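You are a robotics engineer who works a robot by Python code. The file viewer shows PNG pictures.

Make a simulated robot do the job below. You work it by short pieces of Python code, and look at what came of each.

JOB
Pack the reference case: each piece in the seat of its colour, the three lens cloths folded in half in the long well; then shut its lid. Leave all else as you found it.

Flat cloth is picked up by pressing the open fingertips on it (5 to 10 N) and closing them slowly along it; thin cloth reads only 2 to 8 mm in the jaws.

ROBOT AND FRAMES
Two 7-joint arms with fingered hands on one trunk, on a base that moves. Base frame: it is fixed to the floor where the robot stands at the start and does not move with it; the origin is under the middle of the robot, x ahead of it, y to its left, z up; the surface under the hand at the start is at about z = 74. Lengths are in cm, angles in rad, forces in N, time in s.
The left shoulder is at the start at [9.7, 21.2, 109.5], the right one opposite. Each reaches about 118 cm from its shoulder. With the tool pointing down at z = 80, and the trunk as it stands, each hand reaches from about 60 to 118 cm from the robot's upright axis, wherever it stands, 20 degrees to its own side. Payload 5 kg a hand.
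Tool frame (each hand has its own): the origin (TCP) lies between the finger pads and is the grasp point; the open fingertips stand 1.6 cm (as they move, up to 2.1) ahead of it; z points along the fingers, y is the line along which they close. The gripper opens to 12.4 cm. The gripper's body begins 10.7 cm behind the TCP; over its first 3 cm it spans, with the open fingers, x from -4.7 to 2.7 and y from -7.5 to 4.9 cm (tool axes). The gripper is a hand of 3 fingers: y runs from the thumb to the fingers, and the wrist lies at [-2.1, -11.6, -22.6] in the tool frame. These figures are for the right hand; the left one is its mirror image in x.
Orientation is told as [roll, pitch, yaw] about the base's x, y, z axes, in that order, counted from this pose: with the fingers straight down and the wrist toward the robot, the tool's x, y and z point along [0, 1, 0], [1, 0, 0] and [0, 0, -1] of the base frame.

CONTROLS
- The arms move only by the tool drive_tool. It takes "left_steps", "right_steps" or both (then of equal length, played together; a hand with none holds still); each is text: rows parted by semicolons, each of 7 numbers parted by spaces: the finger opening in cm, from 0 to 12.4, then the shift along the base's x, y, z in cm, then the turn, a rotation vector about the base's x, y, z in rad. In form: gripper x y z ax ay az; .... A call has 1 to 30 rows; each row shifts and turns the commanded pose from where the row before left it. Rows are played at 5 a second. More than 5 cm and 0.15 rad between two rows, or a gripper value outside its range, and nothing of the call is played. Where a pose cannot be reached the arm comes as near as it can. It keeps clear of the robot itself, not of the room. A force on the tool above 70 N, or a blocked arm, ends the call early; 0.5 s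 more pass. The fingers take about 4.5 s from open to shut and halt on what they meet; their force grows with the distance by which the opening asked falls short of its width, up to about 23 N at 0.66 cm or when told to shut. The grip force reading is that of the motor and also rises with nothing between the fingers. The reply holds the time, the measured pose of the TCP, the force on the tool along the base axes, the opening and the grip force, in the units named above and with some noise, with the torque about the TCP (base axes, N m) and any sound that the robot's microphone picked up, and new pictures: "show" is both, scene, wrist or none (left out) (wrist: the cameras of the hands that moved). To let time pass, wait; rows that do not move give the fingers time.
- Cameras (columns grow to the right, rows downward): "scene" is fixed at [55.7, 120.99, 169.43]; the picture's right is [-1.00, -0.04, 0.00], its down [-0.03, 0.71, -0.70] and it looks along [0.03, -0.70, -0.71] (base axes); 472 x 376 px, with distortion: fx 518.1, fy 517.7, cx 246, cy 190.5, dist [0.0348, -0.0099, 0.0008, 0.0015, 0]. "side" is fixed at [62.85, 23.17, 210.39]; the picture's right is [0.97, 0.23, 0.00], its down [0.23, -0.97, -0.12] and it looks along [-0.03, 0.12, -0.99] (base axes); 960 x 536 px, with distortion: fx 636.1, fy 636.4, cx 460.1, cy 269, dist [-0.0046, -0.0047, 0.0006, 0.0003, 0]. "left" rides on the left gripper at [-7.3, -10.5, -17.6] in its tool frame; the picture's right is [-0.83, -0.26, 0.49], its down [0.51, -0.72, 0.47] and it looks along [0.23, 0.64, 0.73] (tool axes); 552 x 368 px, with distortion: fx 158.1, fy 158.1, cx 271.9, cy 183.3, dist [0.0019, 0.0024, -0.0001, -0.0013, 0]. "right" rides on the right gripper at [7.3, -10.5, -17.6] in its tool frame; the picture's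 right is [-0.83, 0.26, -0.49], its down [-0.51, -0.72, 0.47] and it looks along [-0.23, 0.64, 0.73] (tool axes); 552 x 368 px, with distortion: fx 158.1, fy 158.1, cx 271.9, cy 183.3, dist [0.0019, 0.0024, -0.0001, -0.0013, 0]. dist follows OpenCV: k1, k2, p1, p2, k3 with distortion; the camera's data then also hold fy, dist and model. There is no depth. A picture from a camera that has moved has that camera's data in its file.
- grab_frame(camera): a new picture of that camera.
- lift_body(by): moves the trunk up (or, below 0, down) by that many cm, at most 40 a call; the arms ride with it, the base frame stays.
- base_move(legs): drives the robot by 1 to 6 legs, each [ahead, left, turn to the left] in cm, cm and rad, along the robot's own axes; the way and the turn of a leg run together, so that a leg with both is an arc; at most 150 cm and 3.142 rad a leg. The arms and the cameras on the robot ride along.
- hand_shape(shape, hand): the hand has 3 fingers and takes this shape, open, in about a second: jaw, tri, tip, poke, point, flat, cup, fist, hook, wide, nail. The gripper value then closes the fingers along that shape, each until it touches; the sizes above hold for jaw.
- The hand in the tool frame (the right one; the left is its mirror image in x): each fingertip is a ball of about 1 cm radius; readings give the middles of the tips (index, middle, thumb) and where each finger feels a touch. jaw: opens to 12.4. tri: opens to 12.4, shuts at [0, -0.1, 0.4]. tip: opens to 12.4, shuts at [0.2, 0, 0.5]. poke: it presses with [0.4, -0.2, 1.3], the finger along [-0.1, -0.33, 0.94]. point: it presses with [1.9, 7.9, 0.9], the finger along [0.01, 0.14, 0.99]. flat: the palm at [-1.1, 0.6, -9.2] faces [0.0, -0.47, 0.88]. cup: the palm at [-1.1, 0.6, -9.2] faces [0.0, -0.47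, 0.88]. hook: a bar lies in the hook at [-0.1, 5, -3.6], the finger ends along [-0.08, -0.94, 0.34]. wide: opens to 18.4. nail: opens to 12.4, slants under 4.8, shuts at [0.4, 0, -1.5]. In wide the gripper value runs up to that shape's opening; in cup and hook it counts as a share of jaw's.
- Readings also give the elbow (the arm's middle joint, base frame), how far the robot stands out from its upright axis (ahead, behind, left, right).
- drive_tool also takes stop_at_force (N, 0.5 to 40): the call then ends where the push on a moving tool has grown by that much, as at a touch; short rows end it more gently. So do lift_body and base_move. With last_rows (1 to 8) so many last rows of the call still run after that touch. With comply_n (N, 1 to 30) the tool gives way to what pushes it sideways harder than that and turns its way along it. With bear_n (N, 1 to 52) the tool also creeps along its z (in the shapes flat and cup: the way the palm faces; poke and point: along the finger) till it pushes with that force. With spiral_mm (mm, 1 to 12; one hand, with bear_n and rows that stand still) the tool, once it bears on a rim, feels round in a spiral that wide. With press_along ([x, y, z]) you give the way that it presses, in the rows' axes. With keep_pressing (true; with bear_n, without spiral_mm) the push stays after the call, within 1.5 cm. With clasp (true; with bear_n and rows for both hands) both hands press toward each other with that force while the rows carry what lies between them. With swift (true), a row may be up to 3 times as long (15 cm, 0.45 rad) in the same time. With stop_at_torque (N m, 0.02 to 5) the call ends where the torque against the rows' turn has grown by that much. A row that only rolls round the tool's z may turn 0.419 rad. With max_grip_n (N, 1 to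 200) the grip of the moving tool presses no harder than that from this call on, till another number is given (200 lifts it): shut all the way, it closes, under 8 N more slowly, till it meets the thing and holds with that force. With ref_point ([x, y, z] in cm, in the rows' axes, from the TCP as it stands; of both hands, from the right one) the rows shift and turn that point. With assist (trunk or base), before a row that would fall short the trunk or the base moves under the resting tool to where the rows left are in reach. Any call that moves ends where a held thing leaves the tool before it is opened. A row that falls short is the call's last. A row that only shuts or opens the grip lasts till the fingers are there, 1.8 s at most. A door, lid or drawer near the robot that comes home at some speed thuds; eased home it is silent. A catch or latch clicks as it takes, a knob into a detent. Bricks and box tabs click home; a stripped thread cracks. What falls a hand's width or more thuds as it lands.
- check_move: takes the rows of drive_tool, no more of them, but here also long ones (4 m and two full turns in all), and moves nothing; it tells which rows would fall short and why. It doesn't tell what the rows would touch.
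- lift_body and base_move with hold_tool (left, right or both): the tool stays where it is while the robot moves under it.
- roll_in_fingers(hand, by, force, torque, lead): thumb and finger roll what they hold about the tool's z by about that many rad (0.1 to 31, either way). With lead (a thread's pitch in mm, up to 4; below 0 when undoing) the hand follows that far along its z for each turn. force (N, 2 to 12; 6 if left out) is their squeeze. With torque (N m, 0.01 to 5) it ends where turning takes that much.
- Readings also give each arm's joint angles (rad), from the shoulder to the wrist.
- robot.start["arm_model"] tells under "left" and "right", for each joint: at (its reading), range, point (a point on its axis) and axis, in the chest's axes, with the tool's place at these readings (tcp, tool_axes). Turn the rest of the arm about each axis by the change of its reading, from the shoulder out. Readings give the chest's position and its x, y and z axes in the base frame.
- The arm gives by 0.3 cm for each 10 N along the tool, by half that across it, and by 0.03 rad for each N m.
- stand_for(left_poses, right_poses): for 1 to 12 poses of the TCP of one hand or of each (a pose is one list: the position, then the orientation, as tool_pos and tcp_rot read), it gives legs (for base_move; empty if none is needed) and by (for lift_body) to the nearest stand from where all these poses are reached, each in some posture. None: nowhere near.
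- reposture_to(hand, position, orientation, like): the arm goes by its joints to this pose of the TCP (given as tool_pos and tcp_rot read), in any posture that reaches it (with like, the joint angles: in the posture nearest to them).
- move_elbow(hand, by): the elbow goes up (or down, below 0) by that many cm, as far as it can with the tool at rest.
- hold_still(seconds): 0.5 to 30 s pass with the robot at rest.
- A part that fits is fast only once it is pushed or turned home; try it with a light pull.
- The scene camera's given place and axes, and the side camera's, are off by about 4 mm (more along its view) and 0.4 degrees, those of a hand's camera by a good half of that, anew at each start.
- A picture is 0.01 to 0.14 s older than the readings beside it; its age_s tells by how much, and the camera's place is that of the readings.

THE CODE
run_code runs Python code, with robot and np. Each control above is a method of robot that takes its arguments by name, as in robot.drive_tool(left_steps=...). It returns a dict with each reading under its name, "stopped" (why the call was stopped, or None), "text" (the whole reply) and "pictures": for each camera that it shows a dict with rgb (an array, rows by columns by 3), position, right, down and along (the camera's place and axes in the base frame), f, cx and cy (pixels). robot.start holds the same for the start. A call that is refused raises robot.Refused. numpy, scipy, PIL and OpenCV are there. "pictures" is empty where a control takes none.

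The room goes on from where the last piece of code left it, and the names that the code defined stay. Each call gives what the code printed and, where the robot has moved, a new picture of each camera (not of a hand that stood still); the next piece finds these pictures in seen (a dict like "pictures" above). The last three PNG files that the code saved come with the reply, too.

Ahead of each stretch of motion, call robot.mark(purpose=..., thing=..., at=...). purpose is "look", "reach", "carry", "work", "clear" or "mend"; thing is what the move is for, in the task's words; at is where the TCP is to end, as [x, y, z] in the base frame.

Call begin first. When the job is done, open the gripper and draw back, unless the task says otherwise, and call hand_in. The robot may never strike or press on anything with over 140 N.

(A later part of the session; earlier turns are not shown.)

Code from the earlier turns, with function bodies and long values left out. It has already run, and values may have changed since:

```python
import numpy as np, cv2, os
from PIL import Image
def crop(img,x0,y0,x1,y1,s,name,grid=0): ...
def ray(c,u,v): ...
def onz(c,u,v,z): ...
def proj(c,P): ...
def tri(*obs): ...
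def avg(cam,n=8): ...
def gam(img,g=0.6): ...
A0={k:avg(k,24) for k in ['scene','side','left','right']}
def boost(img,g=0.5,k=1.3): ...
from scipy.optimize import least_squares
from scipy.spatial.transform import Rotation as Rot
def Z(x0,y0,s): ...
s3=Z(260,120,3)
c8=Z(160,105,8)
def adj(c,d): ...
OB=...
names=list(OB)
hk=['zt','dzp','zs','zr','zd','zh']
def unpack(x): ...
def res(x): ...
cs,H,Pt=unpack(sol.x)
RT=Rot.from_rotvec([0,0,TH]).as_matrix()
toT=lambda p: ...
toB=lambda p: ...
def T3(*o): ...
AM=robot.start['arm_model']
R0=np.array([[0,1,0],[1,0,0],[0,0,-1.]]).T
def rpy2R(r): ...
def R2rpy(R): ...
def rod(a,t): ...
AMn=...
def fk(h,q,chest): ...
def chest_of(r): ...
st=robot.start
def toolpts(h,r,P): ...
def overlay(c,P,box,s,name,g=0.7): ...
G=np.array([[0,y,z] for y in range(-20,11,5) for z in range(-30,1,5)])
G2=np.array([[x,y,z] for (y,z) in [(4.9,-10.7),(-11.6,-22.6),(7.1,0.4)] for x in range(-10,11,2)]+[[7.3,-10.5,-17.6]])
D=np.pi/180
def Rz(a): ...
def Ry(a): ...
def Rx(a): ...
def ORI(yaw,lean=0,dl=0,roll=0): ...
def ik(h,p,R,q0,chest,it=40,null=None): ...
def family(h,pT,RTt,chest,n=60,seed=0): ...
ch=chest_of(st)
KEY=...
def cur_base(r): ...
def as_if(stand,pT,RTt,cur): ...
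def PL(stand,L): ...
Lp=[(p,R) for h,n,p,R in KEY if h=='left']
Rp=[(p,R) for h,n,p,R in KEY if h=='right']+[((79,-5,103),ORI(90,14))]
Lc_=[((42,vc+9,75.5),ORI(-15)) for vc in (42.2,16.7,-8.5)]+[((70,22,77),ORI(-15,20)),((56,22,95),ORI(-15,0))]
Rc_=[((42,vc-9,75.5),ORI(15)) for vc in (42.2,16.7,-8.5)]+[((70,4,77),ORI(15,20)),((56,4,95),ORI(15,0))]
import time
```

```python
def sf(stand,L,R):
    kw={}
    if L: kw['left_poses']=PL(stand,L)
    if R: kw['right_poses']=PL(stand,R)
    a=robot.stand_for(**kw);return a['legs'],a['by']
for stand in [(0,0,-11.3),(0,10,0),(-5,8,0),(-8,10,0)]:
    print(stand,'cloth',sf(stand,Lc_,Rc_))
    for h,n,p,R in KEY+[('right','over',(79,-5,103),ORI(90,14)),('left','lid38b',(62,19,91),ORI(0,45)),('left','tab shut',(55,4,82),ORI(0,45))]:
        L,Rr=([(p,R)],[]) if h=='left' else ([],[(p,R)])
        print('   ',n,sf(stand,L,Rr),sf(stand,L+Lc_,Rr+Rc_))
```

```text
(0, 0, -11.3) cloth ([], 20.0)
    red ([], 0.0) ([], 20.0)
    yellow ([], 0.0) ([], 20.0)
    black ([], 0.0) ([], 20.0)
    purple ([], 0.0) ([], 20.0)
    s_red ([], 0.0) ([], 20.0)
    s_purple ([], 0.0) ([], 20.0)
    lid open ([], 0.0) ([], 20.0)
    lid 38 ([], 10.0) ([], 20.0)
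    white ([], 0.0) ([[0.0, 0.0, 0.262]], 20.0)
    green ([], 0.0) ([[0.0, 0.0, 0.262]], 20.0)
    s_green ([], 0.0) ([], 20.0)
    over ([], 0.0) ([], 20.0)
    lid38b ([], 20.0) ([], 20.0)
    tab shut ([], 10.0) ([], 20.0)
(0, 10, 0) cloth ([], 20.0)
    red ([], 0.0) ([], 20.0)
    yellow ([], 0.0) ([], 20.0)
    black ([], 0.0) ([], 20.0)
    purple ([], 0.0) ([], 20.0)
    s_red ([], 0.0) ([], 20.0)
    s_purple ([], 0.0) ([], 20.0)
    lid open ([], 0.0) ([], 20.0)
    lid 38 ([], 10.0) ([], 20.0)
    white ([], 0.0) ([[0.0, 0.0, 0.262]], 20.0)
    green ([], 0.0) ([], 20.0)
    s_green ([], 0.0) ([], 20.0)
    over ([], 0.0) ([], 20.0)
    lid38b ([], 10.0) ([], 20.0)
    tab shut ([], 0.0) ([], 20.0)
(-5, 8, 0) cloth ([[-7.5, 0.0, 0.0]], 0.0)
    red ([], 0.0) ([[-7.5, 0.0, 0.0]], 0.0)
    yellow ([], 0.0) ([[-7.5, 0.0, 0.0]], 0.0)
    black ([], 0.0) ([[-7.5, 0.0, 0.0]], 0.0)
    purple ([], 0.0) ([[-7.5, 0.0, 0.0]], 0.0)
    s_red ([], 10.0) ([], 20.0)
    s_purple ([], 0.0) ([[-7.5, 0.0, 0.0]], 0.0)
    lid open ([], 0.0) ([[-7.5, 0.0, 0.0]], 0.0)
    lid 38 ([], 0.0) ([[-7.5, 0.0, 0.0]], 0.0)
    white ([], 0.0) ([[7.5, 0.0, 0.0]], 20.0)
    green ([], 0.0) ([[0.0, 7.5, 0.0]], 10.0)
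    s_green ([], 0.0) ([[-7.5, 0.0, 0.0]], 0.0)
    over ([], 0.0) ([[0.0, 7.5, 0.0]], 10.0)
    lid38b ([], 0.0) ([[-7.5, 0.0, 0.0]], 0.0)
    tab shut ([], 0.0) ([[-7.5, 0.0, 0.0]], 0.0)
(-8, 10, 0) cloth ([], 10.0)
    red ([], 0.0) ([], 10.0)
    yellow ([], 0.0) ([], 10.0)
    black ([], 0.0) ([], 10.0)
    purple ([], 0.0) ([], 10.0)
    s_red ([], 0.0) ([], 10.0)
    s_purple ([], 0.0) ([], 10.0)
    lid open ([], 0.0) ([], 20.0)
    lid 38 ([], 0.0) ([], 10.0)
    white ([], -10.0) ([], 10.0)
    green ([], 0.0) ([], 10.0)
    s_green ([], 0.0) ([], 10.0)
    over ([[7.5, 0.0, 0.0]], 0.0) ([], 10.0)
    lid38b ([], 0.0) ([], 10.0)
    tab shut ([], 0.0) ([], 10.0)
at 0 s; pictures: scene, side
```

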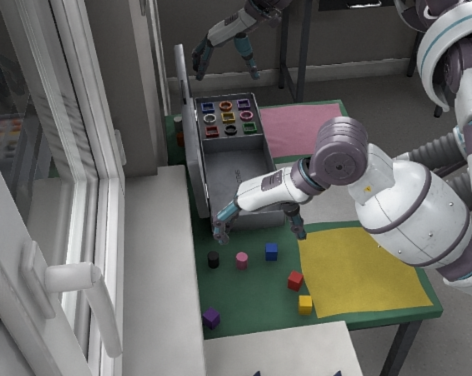

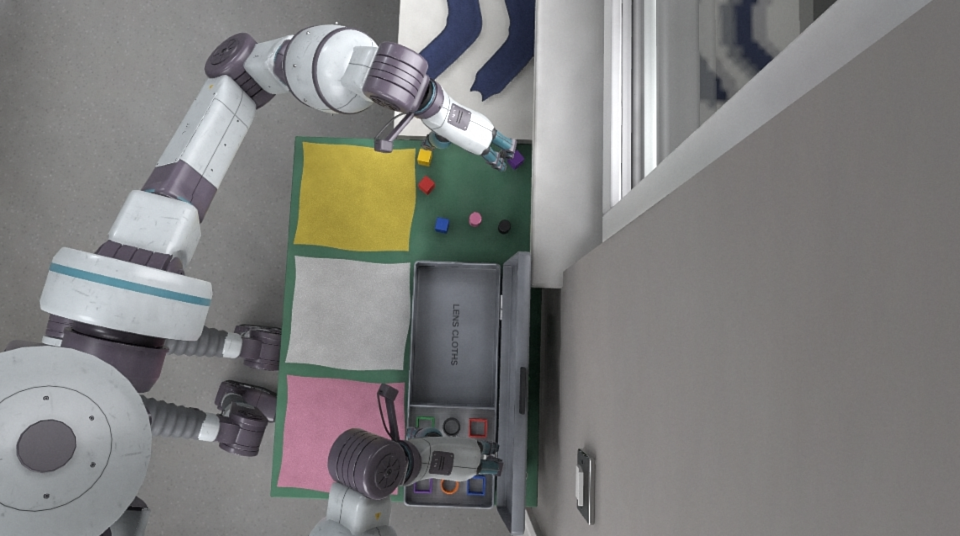

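```python
last=dict(st)
def upd(r,quiet=False):
    global last
    last={**last,**{k:v for k,v in r.items() if k!='pictures'}}
    if not quiet: show(r)
    return r
def pose(h,r=None):
    r=r or last
    return toT(r[h+'_tool_pos']),RT.T@rpy2R(r[h+'_tcp_rot'])
def show(r):
    print('t',r.get('clock'),'stopped:',r.get('stopped'),'chest',r.get('chest position'))
    for h in ['left','right']:
        if h+'_tool_pos' in r:
            p,R=pose(h,r)
            print(' ',h,'T',p,'z',R[:,2],'y',R[:,1],'F',r[h+'_contact_force'],'open',r[h+'_opening'],'grip',r[h+'_grip_force'],'elbowT',toT(r[h+'_elbow']),'q',r[h+'_joint angles'])
    ex={k:v for k,v in r.items() if k not in st}
    if ex: print('  extra',ex)
robot.mark(purpose='reach',thing='blue piece',at=[float(x) for x in toB((61.3,36.3,76.3))])
r=upd(robot.lift_body(by=13,hold_tool='both'));print(r['text'])
r=upd(robot.hand_shape(shape='tip',hand='left'));print(r['left_fingertips'])
```

```text
t 2.7 stopped: None chest [5.86, 0.01, 122.87]
  left T [65.45 46.3  95.38] z [ 0.   -0.01 -1.  ] y [ 0.98 -0.2   0.  ] F [0.0, 0.0, 0.2] open 12.36 grip 0.0 elbowT [16.85 59.26 95.89] q [0.297, 0.956, 0.611, 2.065, 1.075, -1.477, 0.098]
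  right T [65.2  -6.04 96.68] z [ 0.01  0.   -1.  ] y [ 0.98 -0.19  0.01] F [-0.5, 0.0, 0.1] open 12.38 grip 0.1 elbowT [ 43.21 -49.12 121.3 ] q [2.063, 0.476, -1.625, 2.089, 0.883, -1.555, 1.63]
clock: 2.7
left_tool_pos: [55.38, 57.97, 95.38]
left_tcp_rot: [-0.007, -0.005, -0.004]
left_contact_force: [0.0, 0.0, 0.2]
left_moment: [0.01, 0.02, 0.0]
left_opening: 12.36
left_grip_force: 0.0
left_shape: jaw
left_fingertips: [[-0.86, 7.13, 0.42], [1.57, 7.15, 0.52], [0.04, -7.18, 0.22]]
left_joint angles: [0.297, 0.956, 0.611, 2.065, 1.075, -1.477, 0.098]
left_elbow: [5.2, 61.39, 95.89]
right_tool_pos: [65.15, 6.55, 96.68]
right_tcp_rot: [0.002, -0.007, 0.005]
right_contact_force: [-0.5, 0.0, 0.1]
right_moment: [0.0, -0.08, 0.0]
right_opening: 12.38
right_grip_force: 0.1
right_shape: jaw
right_fingertips: [[0.89, 7.09, 0.4], [-1.72, 7.17, 0.54], [-0.06, -7.17, 0.23]]
right_joint angles: [2.063, 0.476, -1.625, 2.089, 0.883, -1.555, 1.63]
right_elbow: [51.81, -39.94, 121.3]
trunk travel left (down, up): [-41.4, 14.9]
robot x, y, heading: [-0.21, -0.04, -0.005]
stands out: [75.0, 27.0, 70.0, 47.0]
chest position: [5.86, 0.01, 122.87]
chest axes: [[0.8769, -0.0001, -0.4806], [0.0001, 1.0, 0.0], [0.4806, 0.0, 0.8769]]
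t 3.6 stopped: None chest [5.85, 0.01, 122.87]
  left T [65.47 46.3  95.44] z [ 0.   -0.01 -1.  ] y [ 0.98 -0.2   0.  ] F [0.0, 0.0, 0.1] open 11.64 grip 0.1 elbowT [16.87 59.28 95.98] q [0.297, 0.956, 0.611, 2.066, 1.075, -1.477, 0.098]
  right T [65.18 -6.05 96.7 ] z [ 0.01  0.   -1.  ] y [ 0.98 -0.19  0.01] F [-0.7, 0.3, 0.2] open 12.38 grip 0.2 elbowT [ 43.21 -49.12 121.3 ] q [2.063, 0.476, -1.625, 2.089, 0.883, -1.555, 1.63]
[[0.07, 7.03, 0.27], [1.24, -0.3, -5.11], [0.04, -7.18, 0.22]]
at 4 s; pictures: scene, left, side
```

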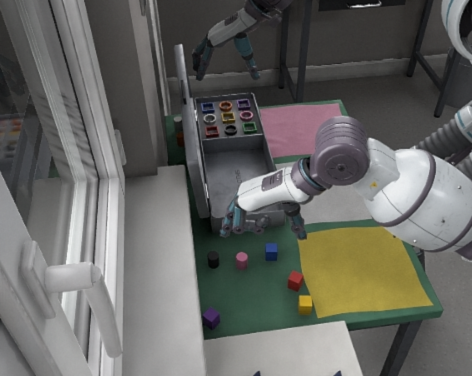

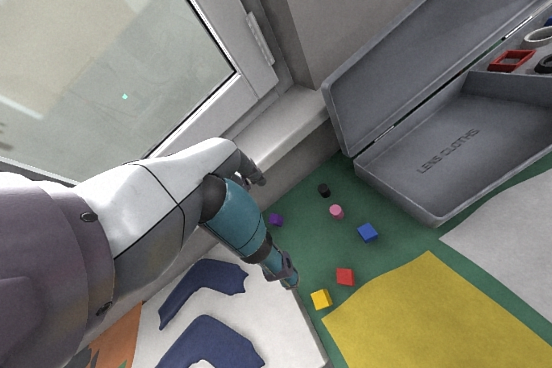

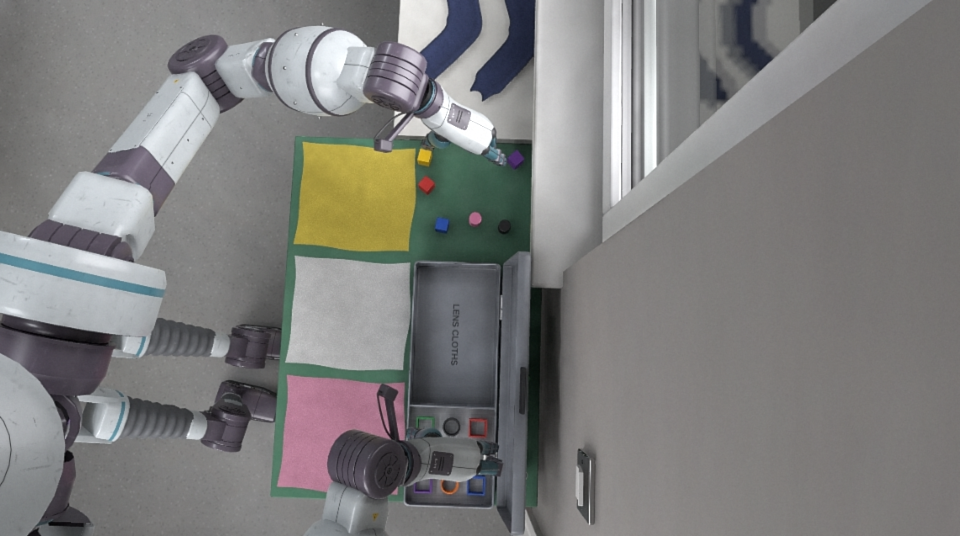

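```python
from scipy.ndimage import gaussian_filter
from scipy.interpolate import PchipInterpolator
def camT(c):
    n=dict(c)
    M=np.array([c['right'],c['down'],c['along']],float);U,_,Vt=np.linalg.svd(M);M=U@Vt
    n['position']=toT(c['position']);n['right'],n['down'],n['along']=toT(M);return n
def roi_rays(c,box,ss):
    x0,y0,x1,y1=box
    xs=x0-0.5+(np.arange((x1-x0)*ss)+0.5)/ss;ys=y0-0.5+(np.arange((y1-y0)*ss)+0.5)/ss
    U,V=np.meshgrid(xs,ys);K=np.array([[c['f'],0,c['cx']],[0,c['fy'],c['cy']],[0,0,1]])
    p=cv2.undistortPoints(np.stack([U.ravel(),V.ravel()],1)[:,None],K,np.array(c['dist'],float))[:,0]
    return p[:,:1]*c['right']+p[:,1:]*c['down']+c['along']
def hit_box(o,d,lo,hi):
    with np.errstate(divide='ignore',invalid='ignore'):
        t1=(lo-o)/d;t2=(hi-o)/d
    tn=np.minimum(t1,t2);tf=np.maximum(t1,t2).min(1);k=tn.argmax(1);t=tn.max(1)
    return np.where((t<tf)&(t>0),t,np.inf),k
def hit_ring(o,d,ri,ro,z0,z1):
    a=d[:,0]**2+d[:,1]**2;b=o[0]*d[:,0]+o[1]*d[:,1];c0=o[0]**2+o[1]**2
    t=(z1-o[2])/d[:,2];r2=a*t*t+2*b*t+c0
    T=np.where((r2<ro*ro)&(r2>=ri*ri)&(t>0),t,np.inf);L=np.zeros(len(d),int)
    for r,sg,base in ((ro,-1,1),(ri,1,4)):
        if r<=0: continue
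        q=b*b-a*(c0-r*r);t=(-b+sg*np.sqrt(np.maximum(q,0)))/a;z=o[2]+t*d[:,2]
        ok=(q>0)&(z>z0)&(z<z1)&(t<T)&(t>0)
        s=(o[0]*d[:,1]-o[1]*d[:,0])/np.sqrt(a)/r
        T=np.where(ok,t,T);L=np.where(ok,base+(s>-0.4)+(s>0.4).astype(int),L)
    return T,L
def hit(ob,o,d):
    "ob: kind, p (middle of the top face), R, w (width), h, wi (inner width)"
    R=ob['R'];o=(o-ob['p'])@R;d=d@R;w=ob['w']/2;h=ob['h'];wi=ob.get('wi',0)/2
    if ob['kind']=='round': return hit_ring(o,d,wi,w,-h,0)
    if wi==0: return hit_box(o,d,np.array([-w,-w,-h]),np.array([w,w,0]))
    T=np.full(len(d),np.inf);L=np.zeros(len(d),int)
    for lo,hi in (([-w,-w],[-wi,w]),([wi,-w],[w,w]),([-w,-w],[w,-wi]),([-w,wi],[w,w])):
        t,k=hit_box(o,d,np.array(lo+[-h]),np.array(hi+[0]));ok=t<T;T=np.where(ok,t,T);L=np.where(ok,k,L)
    with np.errstate(invalid='ignore'):
        P=o+d*np.where(np.isfinite(T),T,0)[:,None]
    L=np.where((L<2)&(np.abs(P[:,:2]).max(1)<w-1e-3),L+3,L);return T,L
def hit_caps(o,d,caps):
    T=np.full(len(d),np.inf);n2=(d*d).sum(1)
    for p,r in caps:
        t=d@(p-o)/n2;m=((o+d*t[:,None]-p)**2).sum(1)<r*r;T=np.where(m&(t<T),t,T)
    return T
def corners(ob,m=0):
    w=ob['w']/2+m;return np.array([[x,y,z] for x in(-w,w) for y in(-w,w) for z in(0,-ob['h'])])@ob['R'].T+ob['p']
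class Patch:
    def __init__(s,c,ob,others=(),caps=(),pad=4,ss=4,sig=0.7):
        s.c=c;uv=proj(c,corners(ob));H,W=c['rgb'].shape[:2]
        s.box=b=(max(0,int(uv[:,0].min()-pad)),max(0,int(uv[:,1].min()-pad)),min(W,int(uv[:,0].max()+pad+2)),min(H,int(uv[:,1].max()+pad+2)))
        s.ss=ss;s.sig=sig;s.d=roi_rays(c,b,ss);s.o=c['position'];s.sh=(b[3]-b[1],b[2]-b[0])
        s.img=c['rgb'][b[1]:b[3],b[0]:b[2]].reshape(-1,3).astype(float)
        s.T0=np.full(len(s.d),np.inf);s.L0=np.zeros(len(s.d),int)
        for i,x in enumerate(others):
            t,l=hit(x,s.o,s.d);ok=t<s.T0;s.T0=np.where(ok,t,s.T0);s.L0=np.where(ok,l+8*(i+1)+1,s.L0)
        s.w0=np.ones(len(s.img))
        if len(caps):
            tc=hit_caps(s.o,s.d,caps);t,_=hit(ob,s.o,s.d)
            m=(np.isfinite(tc)&(tc<t)).reshape(s.sh[0],ss,s.sh[1],ss).mean((1,3));s.w0=(gaussian_filter(m,0.7)<0.1).ravel()*1.
        s.w=s.w0.copy();Y,X=np.mgrid[:s.sh[0],:s.sh[1]];s.X=X.ravel()/s.sh[1]-.5;s.Y=Y.ravel()/s.sh[0]-.5
    def resid(s,ob,full=False):
        t,l=hit(ob,s.o,s.d);L=np.where(t<s.T0,l+1,s.L0).reshape(s.sh[0]*s.ss,-1);A=[]
        for k in np.unique(L):
            m=gaussian_filter((L==k).reshape(s.sh[0],s.ss,s.sh[1],s.ss).mean((1,3)),s.sig,mode='nearest').ravel();A.append(m)
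            if k==0: A+=[m*s.X,m*s.Y]
        A=np.array(A).T;Aw=A*s.w[:,None]
        col=np.linalg.solve(Aw.T@Aw+0.02*np.eye(A.shape[1]),Aw.T@(s.img*s.w[:,None]));r=s.img-A@col
        return r if full else (r*s.w[:,None]).ravel()
    def reweight(s,ob,k=14):
        e=np.linalg.norm(s.resid(ob,True),axis=1);s.w=s.w0/np.sqrt(1+(e/k)**2)
def gn(f,x,steps,it=8,pre=None):
    x=np.array(x,float);steps=np.array(steps,float)
    for i in range(it):
        if pre and i>0: pre(x)
        r=f(x);J=np.array([(f(x+e)-f(x-e))/2 for e in np.diag(steps)]).T
        dx=-np.linalg.solve(J.T@J+1e-3*np.trace(J.T@J)/len(x)*np.eye(len(x)),J.T@r);m=np.abs(dx).max()
        if m>4: dx*=4/m
        x+=dx*steps
        if m<0.08 and i>1: break
    return x,float(np.sqrt(np.mean(f(x)**2)))
def fit_px(c,ob,others=(),caps=(),yaw=False,size=False,search=0,it=8,pad=4):
    "slide the model across the line of sight; gives the fitted model"
    v=ob['p']-c['position'];dist=np.linalg.norm(v);v=v/dist;e1=np.cross(v,[0,0,1.]) if abs(v[2])<0.99 else np.cross(v,[1.,0,0]);e1/=np.linalg.norm(e1);e2=np.cross(v,e1);px=dist/c['f']
    def mk(x):
        n=dict(ob);n['p']=ob['p']+e1*x[0]+e2*x[1];k=2
        if yaw: n['R']=Rz(x[k])@ob['R'];k+=1
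        if size:
            n['w']=ob['w']+x[k];n['h']=ob['h']+x[k+1]
            if 'wi' in ob: n['wi']=ob['wi']+x[k+2]
        return n
    steps=[0.35*px]*2+([2.5] if yaw else [])+(([0.6*px]*(3 if 'wi' in ob else 2)) if size else []);x=np.zeros(len(steps))
    if search:
        P=Patch(c,ob,others,caps,pad+search,ss=2);g=np.arange(-search,search+.1,1.5)*px
        x[:2]=min(((a,b) for a in g for b in g),key=lambda t:(P.resid(mk(np.r_[t,x[2:]]))**2).sum())
    P=Patch(c,mk(x),others,caps,pad)
    x,e=gn(lambda x:P.resid(mk(x)),x,steps,it,lambda x:P.reweight(mk(x)))
    n=mk(x);n['err']=e;n['uv']=proj(c,n['p'])[0];return n
def edges(ob):
    out=[];a=np.linspace(0,2*np.pi,33)
    for w in [ob['w']/2]+([ob['wi']/2] if ob.get('wi') else []):
        P=np.c_[w*np.cos(a),w*np.sin(a)] if ob['kind']=='round' else np.array([[-w,-w],[w,-w],[w,w],[-w,w],[-w,-w]])
        out.append(np.c_[P,np.zeros(len(P))])
        if w==ob['w']/2: out.append(np.c_[P,np.full(len(P),-ob['h'])])
    return [e@ob['R'].T+ob['p'] for e in out]
def draw(c,obs,box,s,name=None,pts=(),g=0.7):
    x0,y0,x1,y1=[int(v) for v in box];x0=max(x0,0);y0=max(y0,0)
    im=cv2.resize(np.ascontiguousarray(boost(c['rgb'],g,1.05)[y0:y1,x0:x1]),None,fx=s,fy=s,interpolation=cv2.INTER_CUBIC)
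    for ob in obs:
        for e in edges(ob): cv2.polylines(im,[(((proj(c,e)-[x0,y0]+.5)*s-.5)*16).astype(np.int32)],False,(0,255,255),1,cv2.LINE_AA,4)
    for p in pts:
        u,v=((proj(c,p)[0]-[x0,y0]+.5)*s).astype(int);cv2.drawMarker(im,(int(u),int(v)),(255,0,0),cv2.MARKER_CROSS,8)
    if name: Image.fromarray(im).save(name)
    return im
def yawof(ob): return (np.arctan2(ob['R'][1,0],ob['R'][0,0])/D+45)%90-45
CT={k:camT(v) for k,v in cs.items()}
KIND=dict(red='sq',blue='sq',yellow='sq',purple='sq',green='sq',pink='round',black='round',white='round',orange='round')
Y0=dict(red=-40,blue=-8,yellow=-10,purple=45)
PC={n:dict(kind=KIND[n],p=toT(Pt[n]),R=Rz(Y0.get(n,0)),w=2.6,h=3.3) for n in KIND if n!='green'}
SE={n:dict(kind=KIND[n],p=toT(Pt['s_'+n]),R=np.eye(3),w=3.65,wi=2.95,h=1.0) for n in KIND}
t=time.time()
for n in ['red','blue','yellow','purple','pink','black']:
    for k in ['side','scene','left']:
        f=fit_px(CT[k],PC[n],yaw=KIND[n]=='sq',size=True);print(n,k,f['p'],'yaw %.1f w %.2f h %.2f err %.1f'%(yawof(f),f['w'],f['h'],f['err']))
for n,ks in [('red',['side','scene','right','left']),('black',['side','scene','right']),('green',['right','scene']),('white',['right','scene'])]:
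    for k in ks:
        f=fit_px(CT[k],SE[n],[SE[m] for m in SE if m!=n],size=True,pad=2);print('seat',n,k,f['p'],'w %.2f wi %.2f h %.2f err %.1f'%(f['w'],f['wi'],f['h'],f['err']))
print(time.time()-t)
```

```text
red side [57.51 44.9  77.45] yaw -38.4 w 2.59 h 3.32 err 4.3
red scene [57.53 44.87 77.38] yaw -36.6 w 2.57 h 3.26 err 5.0
red left [57.59 44.92 77.45] yaw -37.7 w 2.55 h 3.72 err 3.7
blue side [61.21 36.25 77.42] yaw -10.3 w 2.55 h 3.53 err 3.2
blue scene [61.24 36.26 77.47] yaw -7.1 w 2.56 h 3.37 err 3.1
blue left [61.29 36.28 77.43] yaw -8.9 w 2.57 h 3.74 err 3.4
yellow side [56.84 51.07 77.43] yaw -11.7 w 2.61 h 3.05 err 5.5
yellow scene [56.81 51.08 77.44] yaw -10.7 w 2.64 h 3.04 err 5.1
yellow left [56.89 51.09 77.43] yaw -10.8 w 2.58 h 3.11 err 4.9
purple side [76.56 51.24 77.42] yaw 42.1 w 2.60 h 3.07 err 4.6
purple scene [76.6  51.29 77.42] yaw 43.8 w 2.52 h 4.42 err 4.6
purple left [76.61 51.32 77.48] yaw 45.0 w 2.65 h 3.01 err 3.3
pink side [68.26 37.77 77.43] yaw 0.0 w 2.63 h 2.97 err 3.0
pink scene [68.24 37.77 77.44] yaw 0.0 w 2.62 h 3.33 err 3.1
pink left [68.36 37.84 77.46] yaw 0.0 w 2.62 h 3.01 err 3.4
black side [74.6  36.37 77.42] yaw 0.0 w 2.76 h 2.20 err 2.8
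black scene [74.58 36.44 77.42] yaw 0.0 w 2.55 h 3.27 err 2.3
black left [74.65 36.43 77.49] yaw 0.0 w 2.64 h 3.13 err 2.7
seat red side [70.25 -5.51 79.54] w 3.69 wi 2.68 h 1.24 err 4.9
seat red scene [70.32 -5.44 79.59] w 3.51 wi 2.86 h 1.23 err 4.6
seat red right [70.45 -5.48 79.65] w 3.60 wi 2.72 h 1.34 err 4.6
seat red left [70.3  -5.41 79.62] w 3.54 wi 2.89 h 1.34 err 5.5
seat black side [64.94 -5.45 79.53] w 3.47 wi 2.69 h 3.56 err 4.9
seat black scene [65.   -5.44 79.62] w 3.40 wi 2.93 h 1.31 err 4.5
seat black right [65.04 -5.47 79.58] w 3.56 wi 2.63 h 1.11 err 5.2
seat green right [59.67 -5.57 79.6 ] w 3.57 wi 2.87 h 1.68 err 4.8
seat green scene [59.72 -5.38 79.59] w 3.51 wi 2.79 h 1.15 err 4.6
seat white right [ 70.37 -11.11  79.53] w 3.57 wi 2.98 h 1.88 err 5.2
seat white scene [ 70.24 -11.11  79.51] w 3.48 wi 2.97 h 1.33 err 4.6
6.431385040283203
at 4 s; pictures: none, as the robot has not moved
```

```python
for n,y in dict(red=-37.6,blue=-8.8,yellow=-11,purple=43.6).items(): PC[n]['R']=Rz(y)
for n in PC: PC[n]['h']=3.2
for n in SE: SE[n].update(w=3.52,wi=2.9,h=1.2)
def curve(h,wps,r=None):
    "wps: list of (p,R,opening); None keeps the one before"
    p,R=pose(h,r);P=[p];Rs=[R];G=[GR[h]]
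    for a,b,g in wps:
        P.append(P[-1] if a is None else np.array(a,float));Rs.append(Rs[-1] if b is None else b);G.append(G[-1] if g is None else g)
    ref=Rs[len(Rs)//2];rv=np.array([Rot.from_matrix(x@ref.T).as_rotvec() for x in Rs]);P=np.array(P)
    s=np.r_[0,np.cumsum(np.maximum(np.maximum(np.linalg.norm(np.diff(P,axis=0),axis=1),np.linalg.norm(np.diff(rv,axis=0),axis=1)*30),0.3))]
    f=PchipInterpolator(s,np.c_[P,rv,G]);return f,s[-1],ref
def sample(cv,n,ease=0.6):
    f,L,ref=cv;t=np.arange(n+1)/n;t=(1-ease)*t+ease*(3*t*t-2*t**3);X=f(t*L)
    return [(x[:3],Rot.from_rotvec(x[3:6]).as_matrix()@ref,float(np.clip(x[6],0,12.4))) for x in X]
def rows_of(S):
    out=[];ok=True
    for (p0,R0_,g0),(p1,R1,g1) in zip(S[:-1],S[1:]):
        dp=toB(p1-p0);dr=toB(Rot.from_matrix(R1@R0_.T).as_rotvec());ok&=np.linalg.norm(dp)<4.9 and np.linalg.norm(dr)<0.147
        out.append('%.2f %.3f %.3f %.3f %.4f %.4f %.4f'%(g1,*dp,*dr))
    return '; '.join(out),ok
GR={'left':12.4,'right':12.4}
def plan(left=None,right=None,v=3.2,n=None,ease=0.6):
    cvs={h:curve(h,w) for h,w in (('left',left),('right',right)) if w}
    n=n or max(2,int(np.ceil(max(c[1] for c in cvs.values())/v)))
    while True:
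        S={h:sample(c,n,ease) for h,c in cvs.items()}
        if all(rows_of(x)[1] for x in S.values()): return S
        n+=1
# rough spheres of the right hand (tool frame); the left is mirrored
def hand_spheres(h,g,shape='tip'):
    t=g/2+1
    L=[(-2.1,-11.6,-22.6,5.7),(-2.3,-7.5,-17,3.7),(-1.3,-4,-14,3.4),(-2.3,-1,-12.5,2.4),(0.3,-1,-12.5,2.4),(-2.3,2.5,-10.5,2.3),(0.3,2.5,-10.5,2.3),(0,-4,-9,2.3),(7.6,-10.9,-18.3,2.2),(3.5,-9,-17.5,1.2),
       (0,-t,0.4,1),(0,-(t*0.7+1.6),-2.5,1.3),(0,-(t*0.35+3),-5.5,1.8),(0.3,t,0.4,1),(0.5,t*0.85+1,-2,1.2),(0.8,t*0.6+3,-4.5,1.3),(0.9,t*0.3+3.8,-7,1.3)]
    L+=[(-2,5,-5,1.5),(-1.6,2.5,-4,1.3)] if shape=='tip' else [(-1.6,t,0.5,1),(-2,t*0.85+1.6,-2,1.3),(-2.3,t*0.6+3.8,-4.5,1.4)]
    L=np.array(L,float)
    if h=='left': L[:,0]*=-1
    return L
def dbox(P,lo,hi):
    q=np.maximum(np.array(lo)-P,P-np.array(hi));return np.linalg.norm(np.maximum(q,0),axis=1)+np.minimum(q.max(1),0)
HINGE=np.array([74.05,0,80.3]);LID=[95.6]
def lidR(a): return Ry(a)   # lid frame: shut lid runs along -x, its top is +z
def room(P,lid=None):
    Q=(P-HINGE)@lidR(LID[0] if lid is None else lid)
    return {'wall':84.6-P[:,0],'sill':dbox(P,(78.8,22,89.5),(99,200,92.6)),'table':dbox(P,(28,-21.5,70),(84,55.5,74)),'nb':dbox(P,(49.7,55.9,70),(84,200,75.9)),
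      'case':np.min([dbox(P,(56.3,-20.8,74),(56.7,27.7,80)),dbox(P,(73.3,-20.8,74),(73.7,27.7,80)),dbox(P,(56.3,27.3,74),(73.7,27.7,80)),dbox(P,(56.3,-20.8,74),(73.7,-20.4,80)),dbox(P,(56.3,-20.8,74),(73.7,-1.2,79.5))],0),
      'lid':np.minimum(dbox(Q,(-18,-20.8,0),(-0.2,27.7,2.25)),dbox(Q,(-20.1,-0.3,0.6),(-18,7.5,1.7)))}
def audit(S,lids=None,verbose=True):
    ch=chest_of(last);out={}
    for h,L in S.items():
        q=np.array(last[h+'_joint angles']);best={};emax=0;ez=[]
        for i,(p,R,g) in enumerate(L):
            q,e,pts=ik(h,toB(p),RT@R,q,ch);emax=max(emax,e);pts=toT(pts);ez.append(pts[3])
            sp=hand_spheres(h,g,last[h+'_shape']);P=np.r_[p+sp[:,:3]@R.T,[pts[3],pts[3]*.45+pts[5]*.55,pts[3]*.2+pts[5]*.8]];rad=np.r_[sp[:,3],7.5,8,5]
            for k,d in room(P,None if lids is None else lids[i]).items():
                d=d-rad
                if d.min()<best.get(k,(99,))[0]: best[k]=(round(float(d.min()),1),i,int(d.argmin()))
        if verbose: print(h,len(L)-1,'rows; ik err %.2f'%emax,'end q',q,'end elbow',ez[-1],'min elbow z %.0f'%min(e[2] for e in ez),{k:v for k,v in best.items() if v[0]<6})
        out[h]=best
    return out
def check(S):
    n=len(next(iter(S.values())))-1
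    st_=max(1,int(np.ceil(n/30)))
    r=robot.check_move(**{h+'_steps':rows_of(L[:-1:st_]+[L[-1]])[0] for h,L in S.items()});print('check:',r['text'][:400]);return r
def go(S,quiet=False,**kw):
    n=len(next(iter(S.values())))-1;parts=int(np.ceil(n/30));cut=np.linspace(0,n,parts+1).astype(int)
    for a,b in zip(cut[:-1],cut[1:]):
        r=robot.drive_tool(**{h+'_steps':rows_of(L[a:b+1])[0] for h,L in S.items()},**kw)
        for h,L in S.items(): GR[h]=L[b][2]
        upd(r,True)
        if r['stopped']: break
    if not quiet: show(r)
    return r
def mark(purpose,thing,pT): robot.mark(purpose=purpose,thing=thing,at=[round(float(x),1) for x in toB(pT)])
PIN=np.array([0,0,0.45])
def tcp_for(pinch,R): return np.array(pinch)-R@PIN
Rg=ORI(-90,20,-8.8);pg=tcp_for(PC['blue']['p']-[0,0,0.95],Rg)
Sx=plan(left=[(pg+[0,1,9],ORI(-80,17,-8.8),5.5),(pg+[0,0,3.2],Rg,4.6)],right=[((67,-24,96),ORI(40,8),7),((69,-37,92),ORI(90,14),4.6)])
audit(Sx);check(Sx)
```

```text
left 17 rows; ik err 0.00 end q [ 0.26  0.87  0.37  1.94  1.56 -1.45 -1.54] end elbow [14.86 56.94 92.3 ] min elbow z 92 {'sill': (5.8, 0, 13), 'table': (4.6, 17, 13), 'case': (4.2, 17, 14)}
right 17 rows; ik err 0.00 end q [ 2.    0.99 -1.63  1.64  2.09 -1.01 -1.38] end elbow [ 24.86 -65.09 119.7 ] min elbow z 120 {'lid': (2.0, 4, 18)}
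check: every row is in reach
left fingertips at the last pose, as now bent (base frame): [[53.4, 40.3, 79.8], [52.3, 47.7, 85.9], [52.8, 54.7, 79.9]]
right fingertips at the last pose, as now bent (base frame): [[72.7, -16.3, 91.5], [75.1, -15.7, 92.0], [76.2, -30.1, 91.9]]
at 6 s; pictures: scene, side
```

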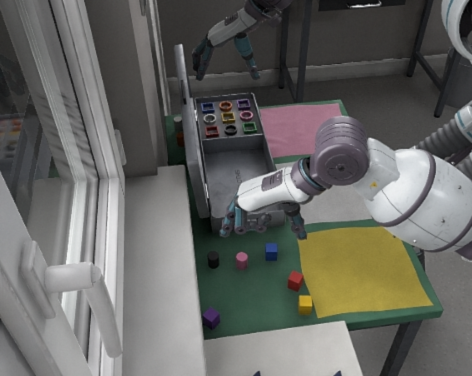

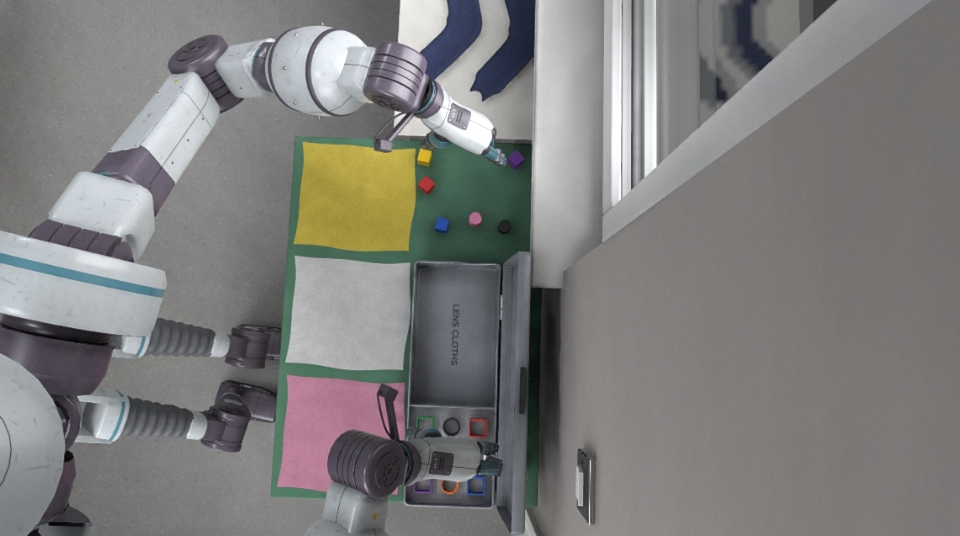

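```python
upd(robot.hand_shape(shape='tip',hand='right'),True)
Sx=plan(left=[(pg+[0,1,9],ORI(-80,17,-8.8),5.5),(pg+[0,0,3.2],Rg,4.6)],right=[((65.5,-24,96),ORI(40,8),7),((69,-37,92),ORI(90,14),4.6)])
mark('reach','blue piece',pg)
r=go(Sx);print(r['left_fingertips'],r['right_fingertips'])
V={k:camT(avg(k,6)) for k in ['left','right']}
V['side']=dict(CT['side'],rgb=avg('side',6)['rgb']);V['scene']=dict(CT['scene'],rgb=avg('scene',6)['rgb'])
def tipsT(h,r=None):
    r=r or last;p,R=pose(h,r);return p+np.array(r[h+'_fingertips'])@R.T
draw(V['left'],[PC[n] for n in PC],(170,120,400,368),4,'a.png',tipsT('left'))
draw(V['right'],[SE[n] for n in SE],(170,100,330,260),6,'b.png',tipsT('right'))
draw(V['scene'],[PC[n] for n in PC],(190,160,340,330),6,'c.png',tipsT('left'))
```

```text
t 12.4 stopped: None chest [5.86, 0.02, 122.98]
  left T [61.09 36.3  80.06] z [ 0.34 -0.06 -0.94] y [-0.16 -0.99  0.  ] F [0.1, 0.1, 0.4] open 4.72 grip 0.1 elbowT [14.78 56.83 92.3 ] q [0.253, 0.871, 0.37, 1.943, 1.56, -1.445, -1.543]
  right T [ 69.06 -36.96  91.97] z [ 0.24  0.01 -0.97] y [-0.  1.  0.] F [-0.4, 0.0, 0.1] open 4.51 grip 0.2 elbowT [ 24.9  -65.08 119.51] q [1.991, 0.986, -1.621, 1.639, 2.086, -1.016, -1.391]
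  extra {"left joints allow a turn about the tool's z of": [2.269, -6.283], "right joints allow a turn about the tool's z of": [0.873, -2.269]}
[[-0.09, 3.19, 0.58], [1.31, -0.45, -5.69], [0.04, -3.32, 0.4]] [[0.1, 3.33, 0.43], [-1.31, -0.49, -5.71], [-0.01, -3.37, 0.23]]
at 12 s; pictures: scene, right, left, side, a.png, b.png, c.png
```

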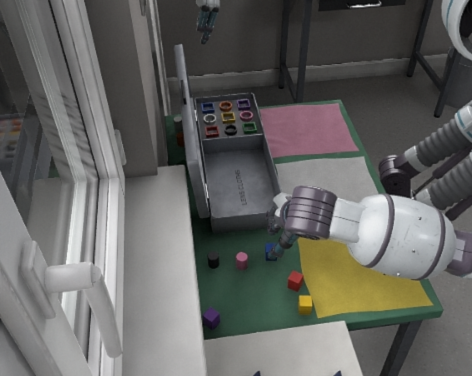

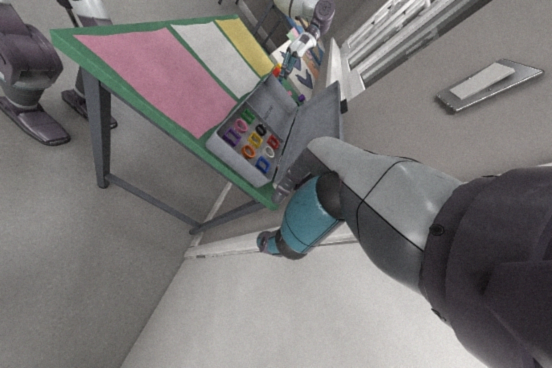

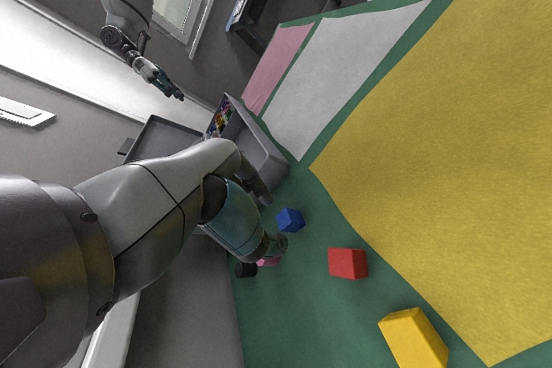

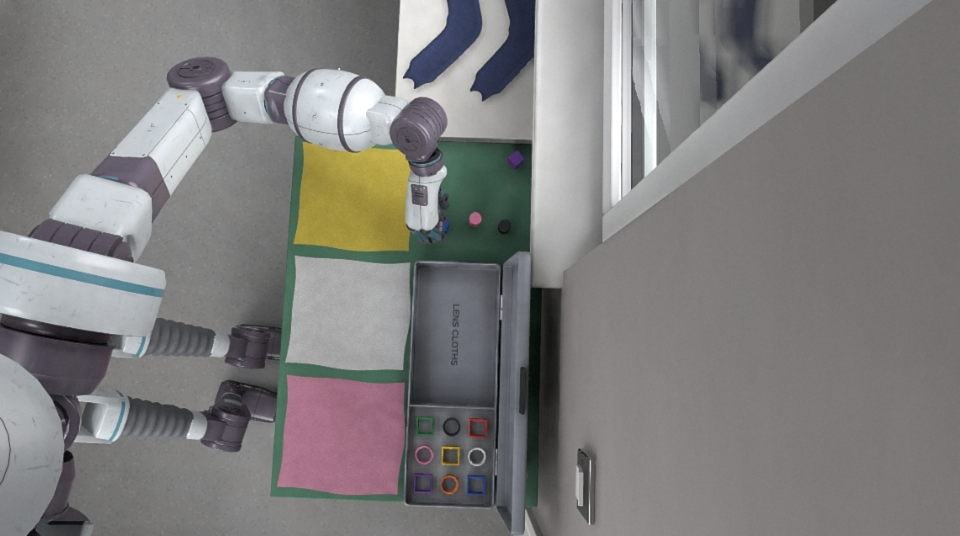

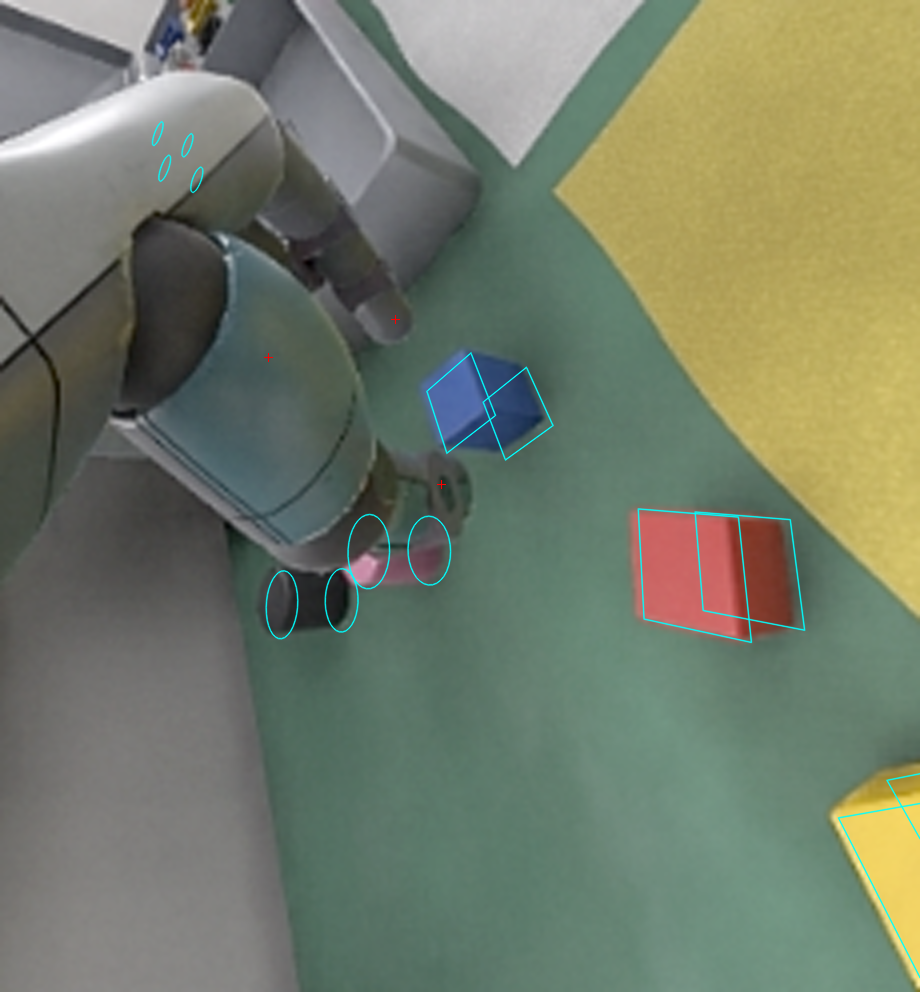

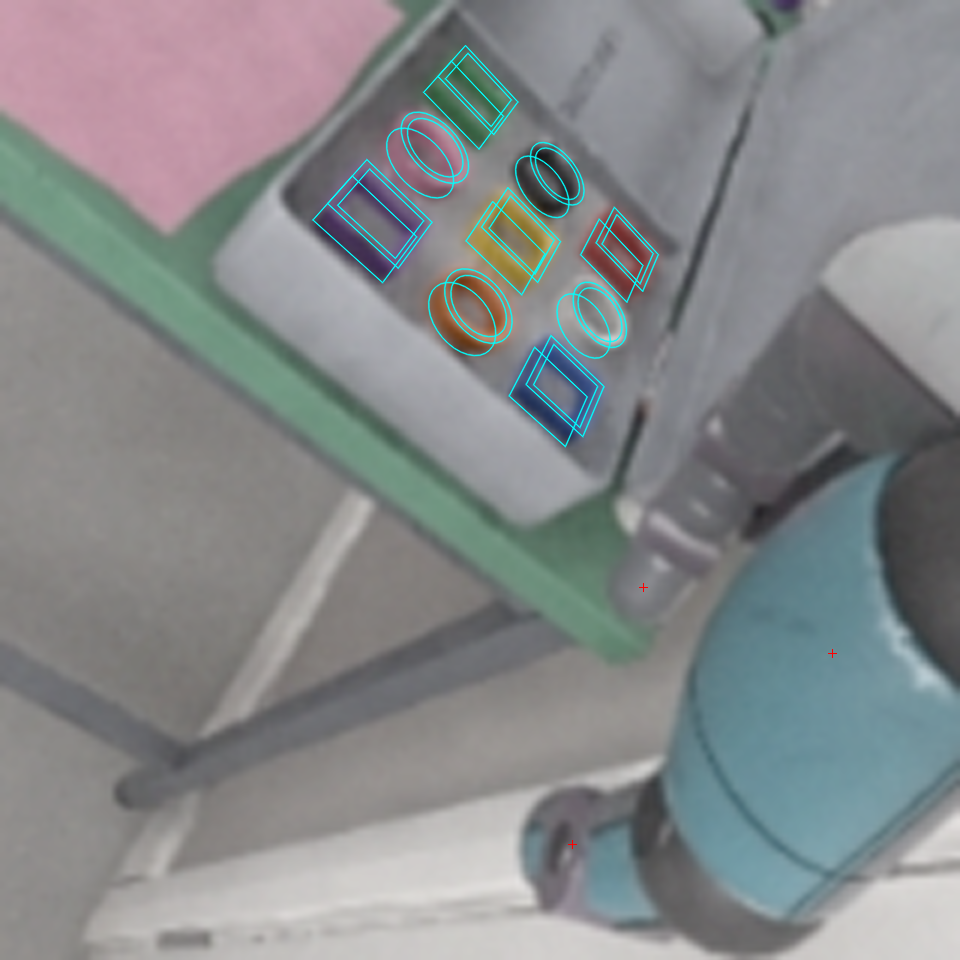

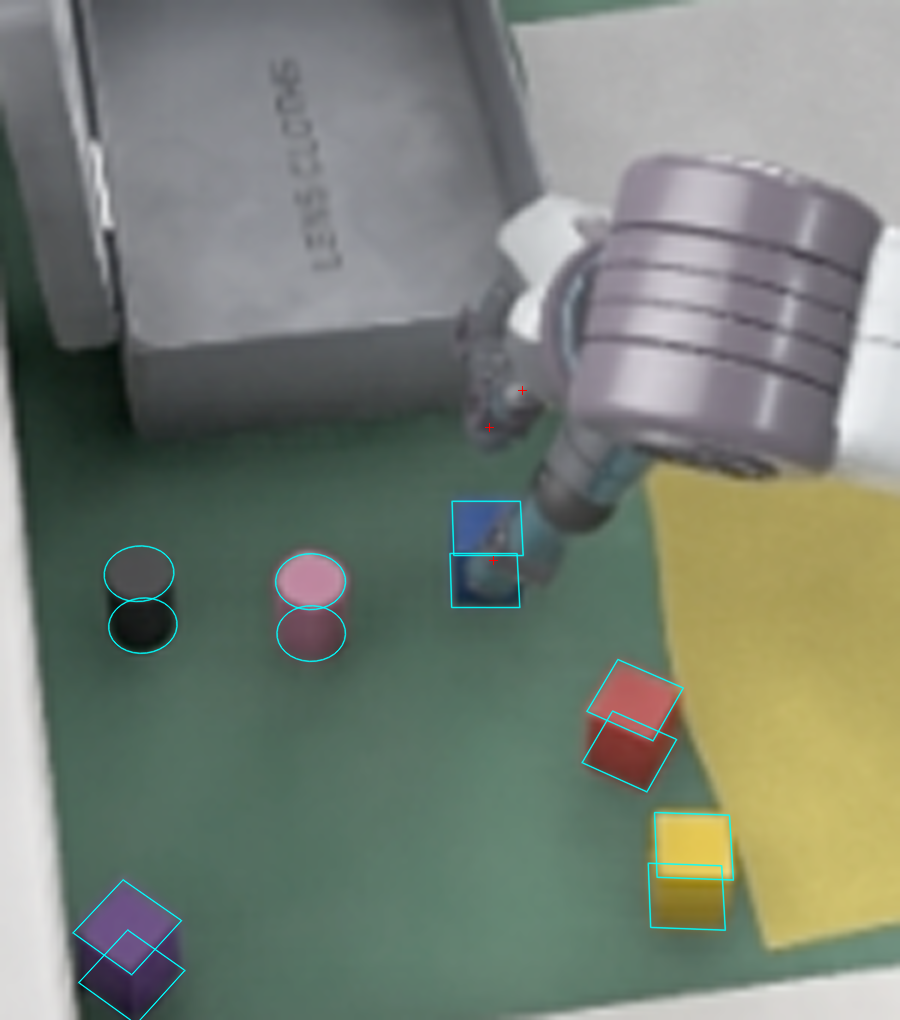

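```python
V['side']['rgb']=avg('side',16)['rgb'];V['scene']['rgb']=avg('scene',16)['rgb']
VIEWS={'side':camT(A0['side']),'scene':camT(A0['scene']),'L0':camT(A0['left']),'R0':camT(A0['right']),'L1':V['left'],'R1':V['right']}
GUESS={'side':V['side'],'scene':V['scene'],'side0':CT['side'],'scene0':CT['scene'],'L0':CT['left'],'R0':CT['right'],'L1':V['left'],'R1':V['right']}
want={'side':(['red','yellow','purple','pink','black'],list(SE)),'side0':(['blue'],[]),'scene':([],list(SE)),'scene0':(['red','yellow','purple','pink','black','blue'],[]),
'L0':(['red','yellow','purple','pink','black','blue'],['red']),'R0':([],['red','black','green','white']),'L1':(['blue','red','yellow','black'],[]),'R1':([],list(SE))}
OBS=[]
for k,(ps,ss) in want.items():
    for n in ps:
        f=fit_px(GUESS[k],PC[n],[PC[m] for m in PC if m!=n],pad=3);OBS.append((k.replace('side0','side').replace('scene0','scene'),n,f['uv'],0.15 if n!='black' else 0.3))
    for n in ss:
        f=fit_px(GUESS[k],SE[n],[SE[m] for m in SE if m!=n],pad=2);OBS.append((k.replace('side0','side').replace('scene0','scene'),'s_'+n,f['uv'],0.15))
km={'left':'L0','right':'R0','side':'side','scene':'scene'}
for n in names:
    if n in KIND or n.startswith('s_'): continue
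    for k,p in OB[n][1]: OBS.append((km[k],n,np.array(p),0.5))
OBS+=[('L1','ycC',np.array(Z(170,120,4)(554,190)),0.4),('L1','wcA',np.array(Z(170,120,4)(516,167)),0.4),('R1','pcC',np.array(Z(170,100,6)(168,236)),0.5),('side','pcC',np.array(s3(413,1123)),0.5),('scene','white',np.array(c8(146,113)),0.4),('scene','orange',np.array(c8(169,241)),0.4)]
HK={n:OB[n][0] for n in names};HK['pcC']='zc'
PT0={n:toT(Pt[n]) for n in names};PT0['pcC']=np.array([54.3,-20,74.2])
free=[n for n in PT0 if not n.startswith('s_')]
GRID=dict(green=(-1,1),pink=(-1,0),purple=(-1,-1),black=(0,1),yellow=(0,0),orange=(0,-1),red=(1,1),white=(1,0),blue=(1,-1))
vk=list(VIEWS);nv=len(vk)
def unpack2(x):
    cs={k:adj(VIEWS[k],x[6*i:6*i+6]) for i,k in enumerate(vk)};y=x[6*nv:]
    H=dict(zip(hk,y[:6]));H['zc']=H['zt']+0.2;H['zp']=H['zt']+H['dzp']
    P={n:np.r_[y[11+2*i:13+2*i],H[HK[n]]] for i,n in enumerate(free)}
    for n,(a,b) in GRID.items(): P['s_'+n]=np.r_[y[6:8],H['zs']]+Rz(y[10])@[a*y[8],b*y[9],0]
    return cs,H,P
def res2(x):
    cs,H,P=unpack2(x);r=[]
    for k,n,uv,s in OBS: r+=list((proj(cs[k],P[n])[0]-uv)/s)
    for i,k in enumerate(vk): r+=list(x[6*i:6*i+3]/0.33)+list(x[6*i+3:6*i+6]/0.006)
    r+=[(H['zt']-74)/0.5,(H['dzp']-3.22)/0.05];return np.array(r)
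x0=np.r_[np.zeros(6*nv),[74,3.25,79.5,80,79.6,80.4],[65,-11,5.33,5.66,0],np.concatenate([PT0[n][:2] for n in free])]
sol=least_squares(res2,x0,loss='soft_l1');C2,H2,P2=unpack2(sol.x)
print({k:round(float(v),2) for k,v in H2.items()},sol.x[6*nv+6:6*nv+11])
for i,k in enumerate(vk): print(k,sol.x[6*i:6*i+6]*[1,1,1,57.3,57.3,57.3])
for k,n,uv,s in OBS:
    e=proj(C2[k],P2[n])[0]-uv
    if np.linalg.norm(e)>2.5*s: print('  off',k,n,e)
for n in P2: print(n,P2[n],end='; ')
draw(C2['L1']|{'rgb':V['left']['rgb']},[dict(PC[n],p=P2[n]) for n in PC],(235,175,320,275),10,'a.png',g=0.55)
im=draw(V['left'],[],(235,175,320,275),10,None,tipsT('left'),g=0.55)
for p in tipsT('left'):
    u,v=((proj(V['left'],p)[0]-[235,175]+.5)*10).astype(int);cv2.circle(im,(int(u),int(v)),int(10*158.1*0.95/np.linalg.norm(p-V['left']['position'])),(255,255,0),1)
Image.fromarray(im).save('b.png')
```

```text
{'zt': 74.18, 'dzp': 3.33, 'zs': 79.62, 'zr': 79.95, 'zd': 79.62, 'zh': 80.4, 'zc': 74.38, 'zp': 77.5} [ 64.95 -11.15   5.27   5.61   0.29]
side [-0.15  0.02 -0.1  -0.08 -0.05  0.16]
scene [ 0.14  0.06  0.12 -0.33  0.1   0.12]
L0 [ 0.24 -0.27 -0.19  0.43  0.34  0.35]
R0 [-0.19 -0.05  0.03  0.2   0.05 -0.08]
L1 [-0.08  0.07 -0.13  0.03  0.2   0.1 ]
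R1 [ 0.05  0.11  0.18  0.02  0.54 -0.49]
  off side red [-0.88  0.19]
  off side yellow [-0.1   0.41]
  off R0 s_red [-0.04  0.39]
  off R1 s_pink [-0.54 -0.01]
ycA [54.5  53.49 74.38]; ycB [29.56 53.88 74.38]; ycC [54.09 30.58 74.38]; wcA [54.55 28.05 74.38]; wcC [54.24  5.06 74.38]; pcA [54.63  2.6  74.38]; pcD [ 29.36 -19.61  74.38]; tA [28.02 55.3  74.18]; tB [ 28.08 -21.71  74.18]; tC [ 83.26 -21.54  74.18]; pink [68.18 37.7  77.5 ]; black [74.49 36.34 77.5 ]; blue [61.17 36.17 77.5 ]; red [57.48 44.83 77.5 ]; yellow [56.78 50.99 77.5 ]; purple [76.45 51.19 77.5 ]; white [ 79.17 -14.83  77.5 ]; orange [78.81 -7.32 77.5 ]; cFR [ 73.64 -20.82  79.95]; cNR [ 56.38 -20.8   79.95]; cNL [56.38 27.49 79.95]; cFL [73.45 27.41 79.95]; dF [73.37 -1.53 79.62]; dN [56.45 -1.64 79.62]; hL1 [73.91 21.37 80.4 ]; hL2 [74.02 16.27 80.4 ]; hR1 [74.02 -9.37 80.4 ]; pcC [ 54.36 -20.21  74.38]; s_green [59.65 -5.57 79.62]; s_pink [ 59.68 -11.18  79.62]; s_purple [ 59.7  -16.78  79.62]; s_black [64.92 -5.54 79.62]; s_yellow [ 64.95 -11.15  79.62]; s_orange [ 64.98 -16.76  79.62]; s_red [70.19 -5.52 79.62]; s_white [ 70.22 -11.12  79.62]; s_blue [ 70.25 -16.73  79.62];
at 12 s; pictures: a.png, b.png
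```

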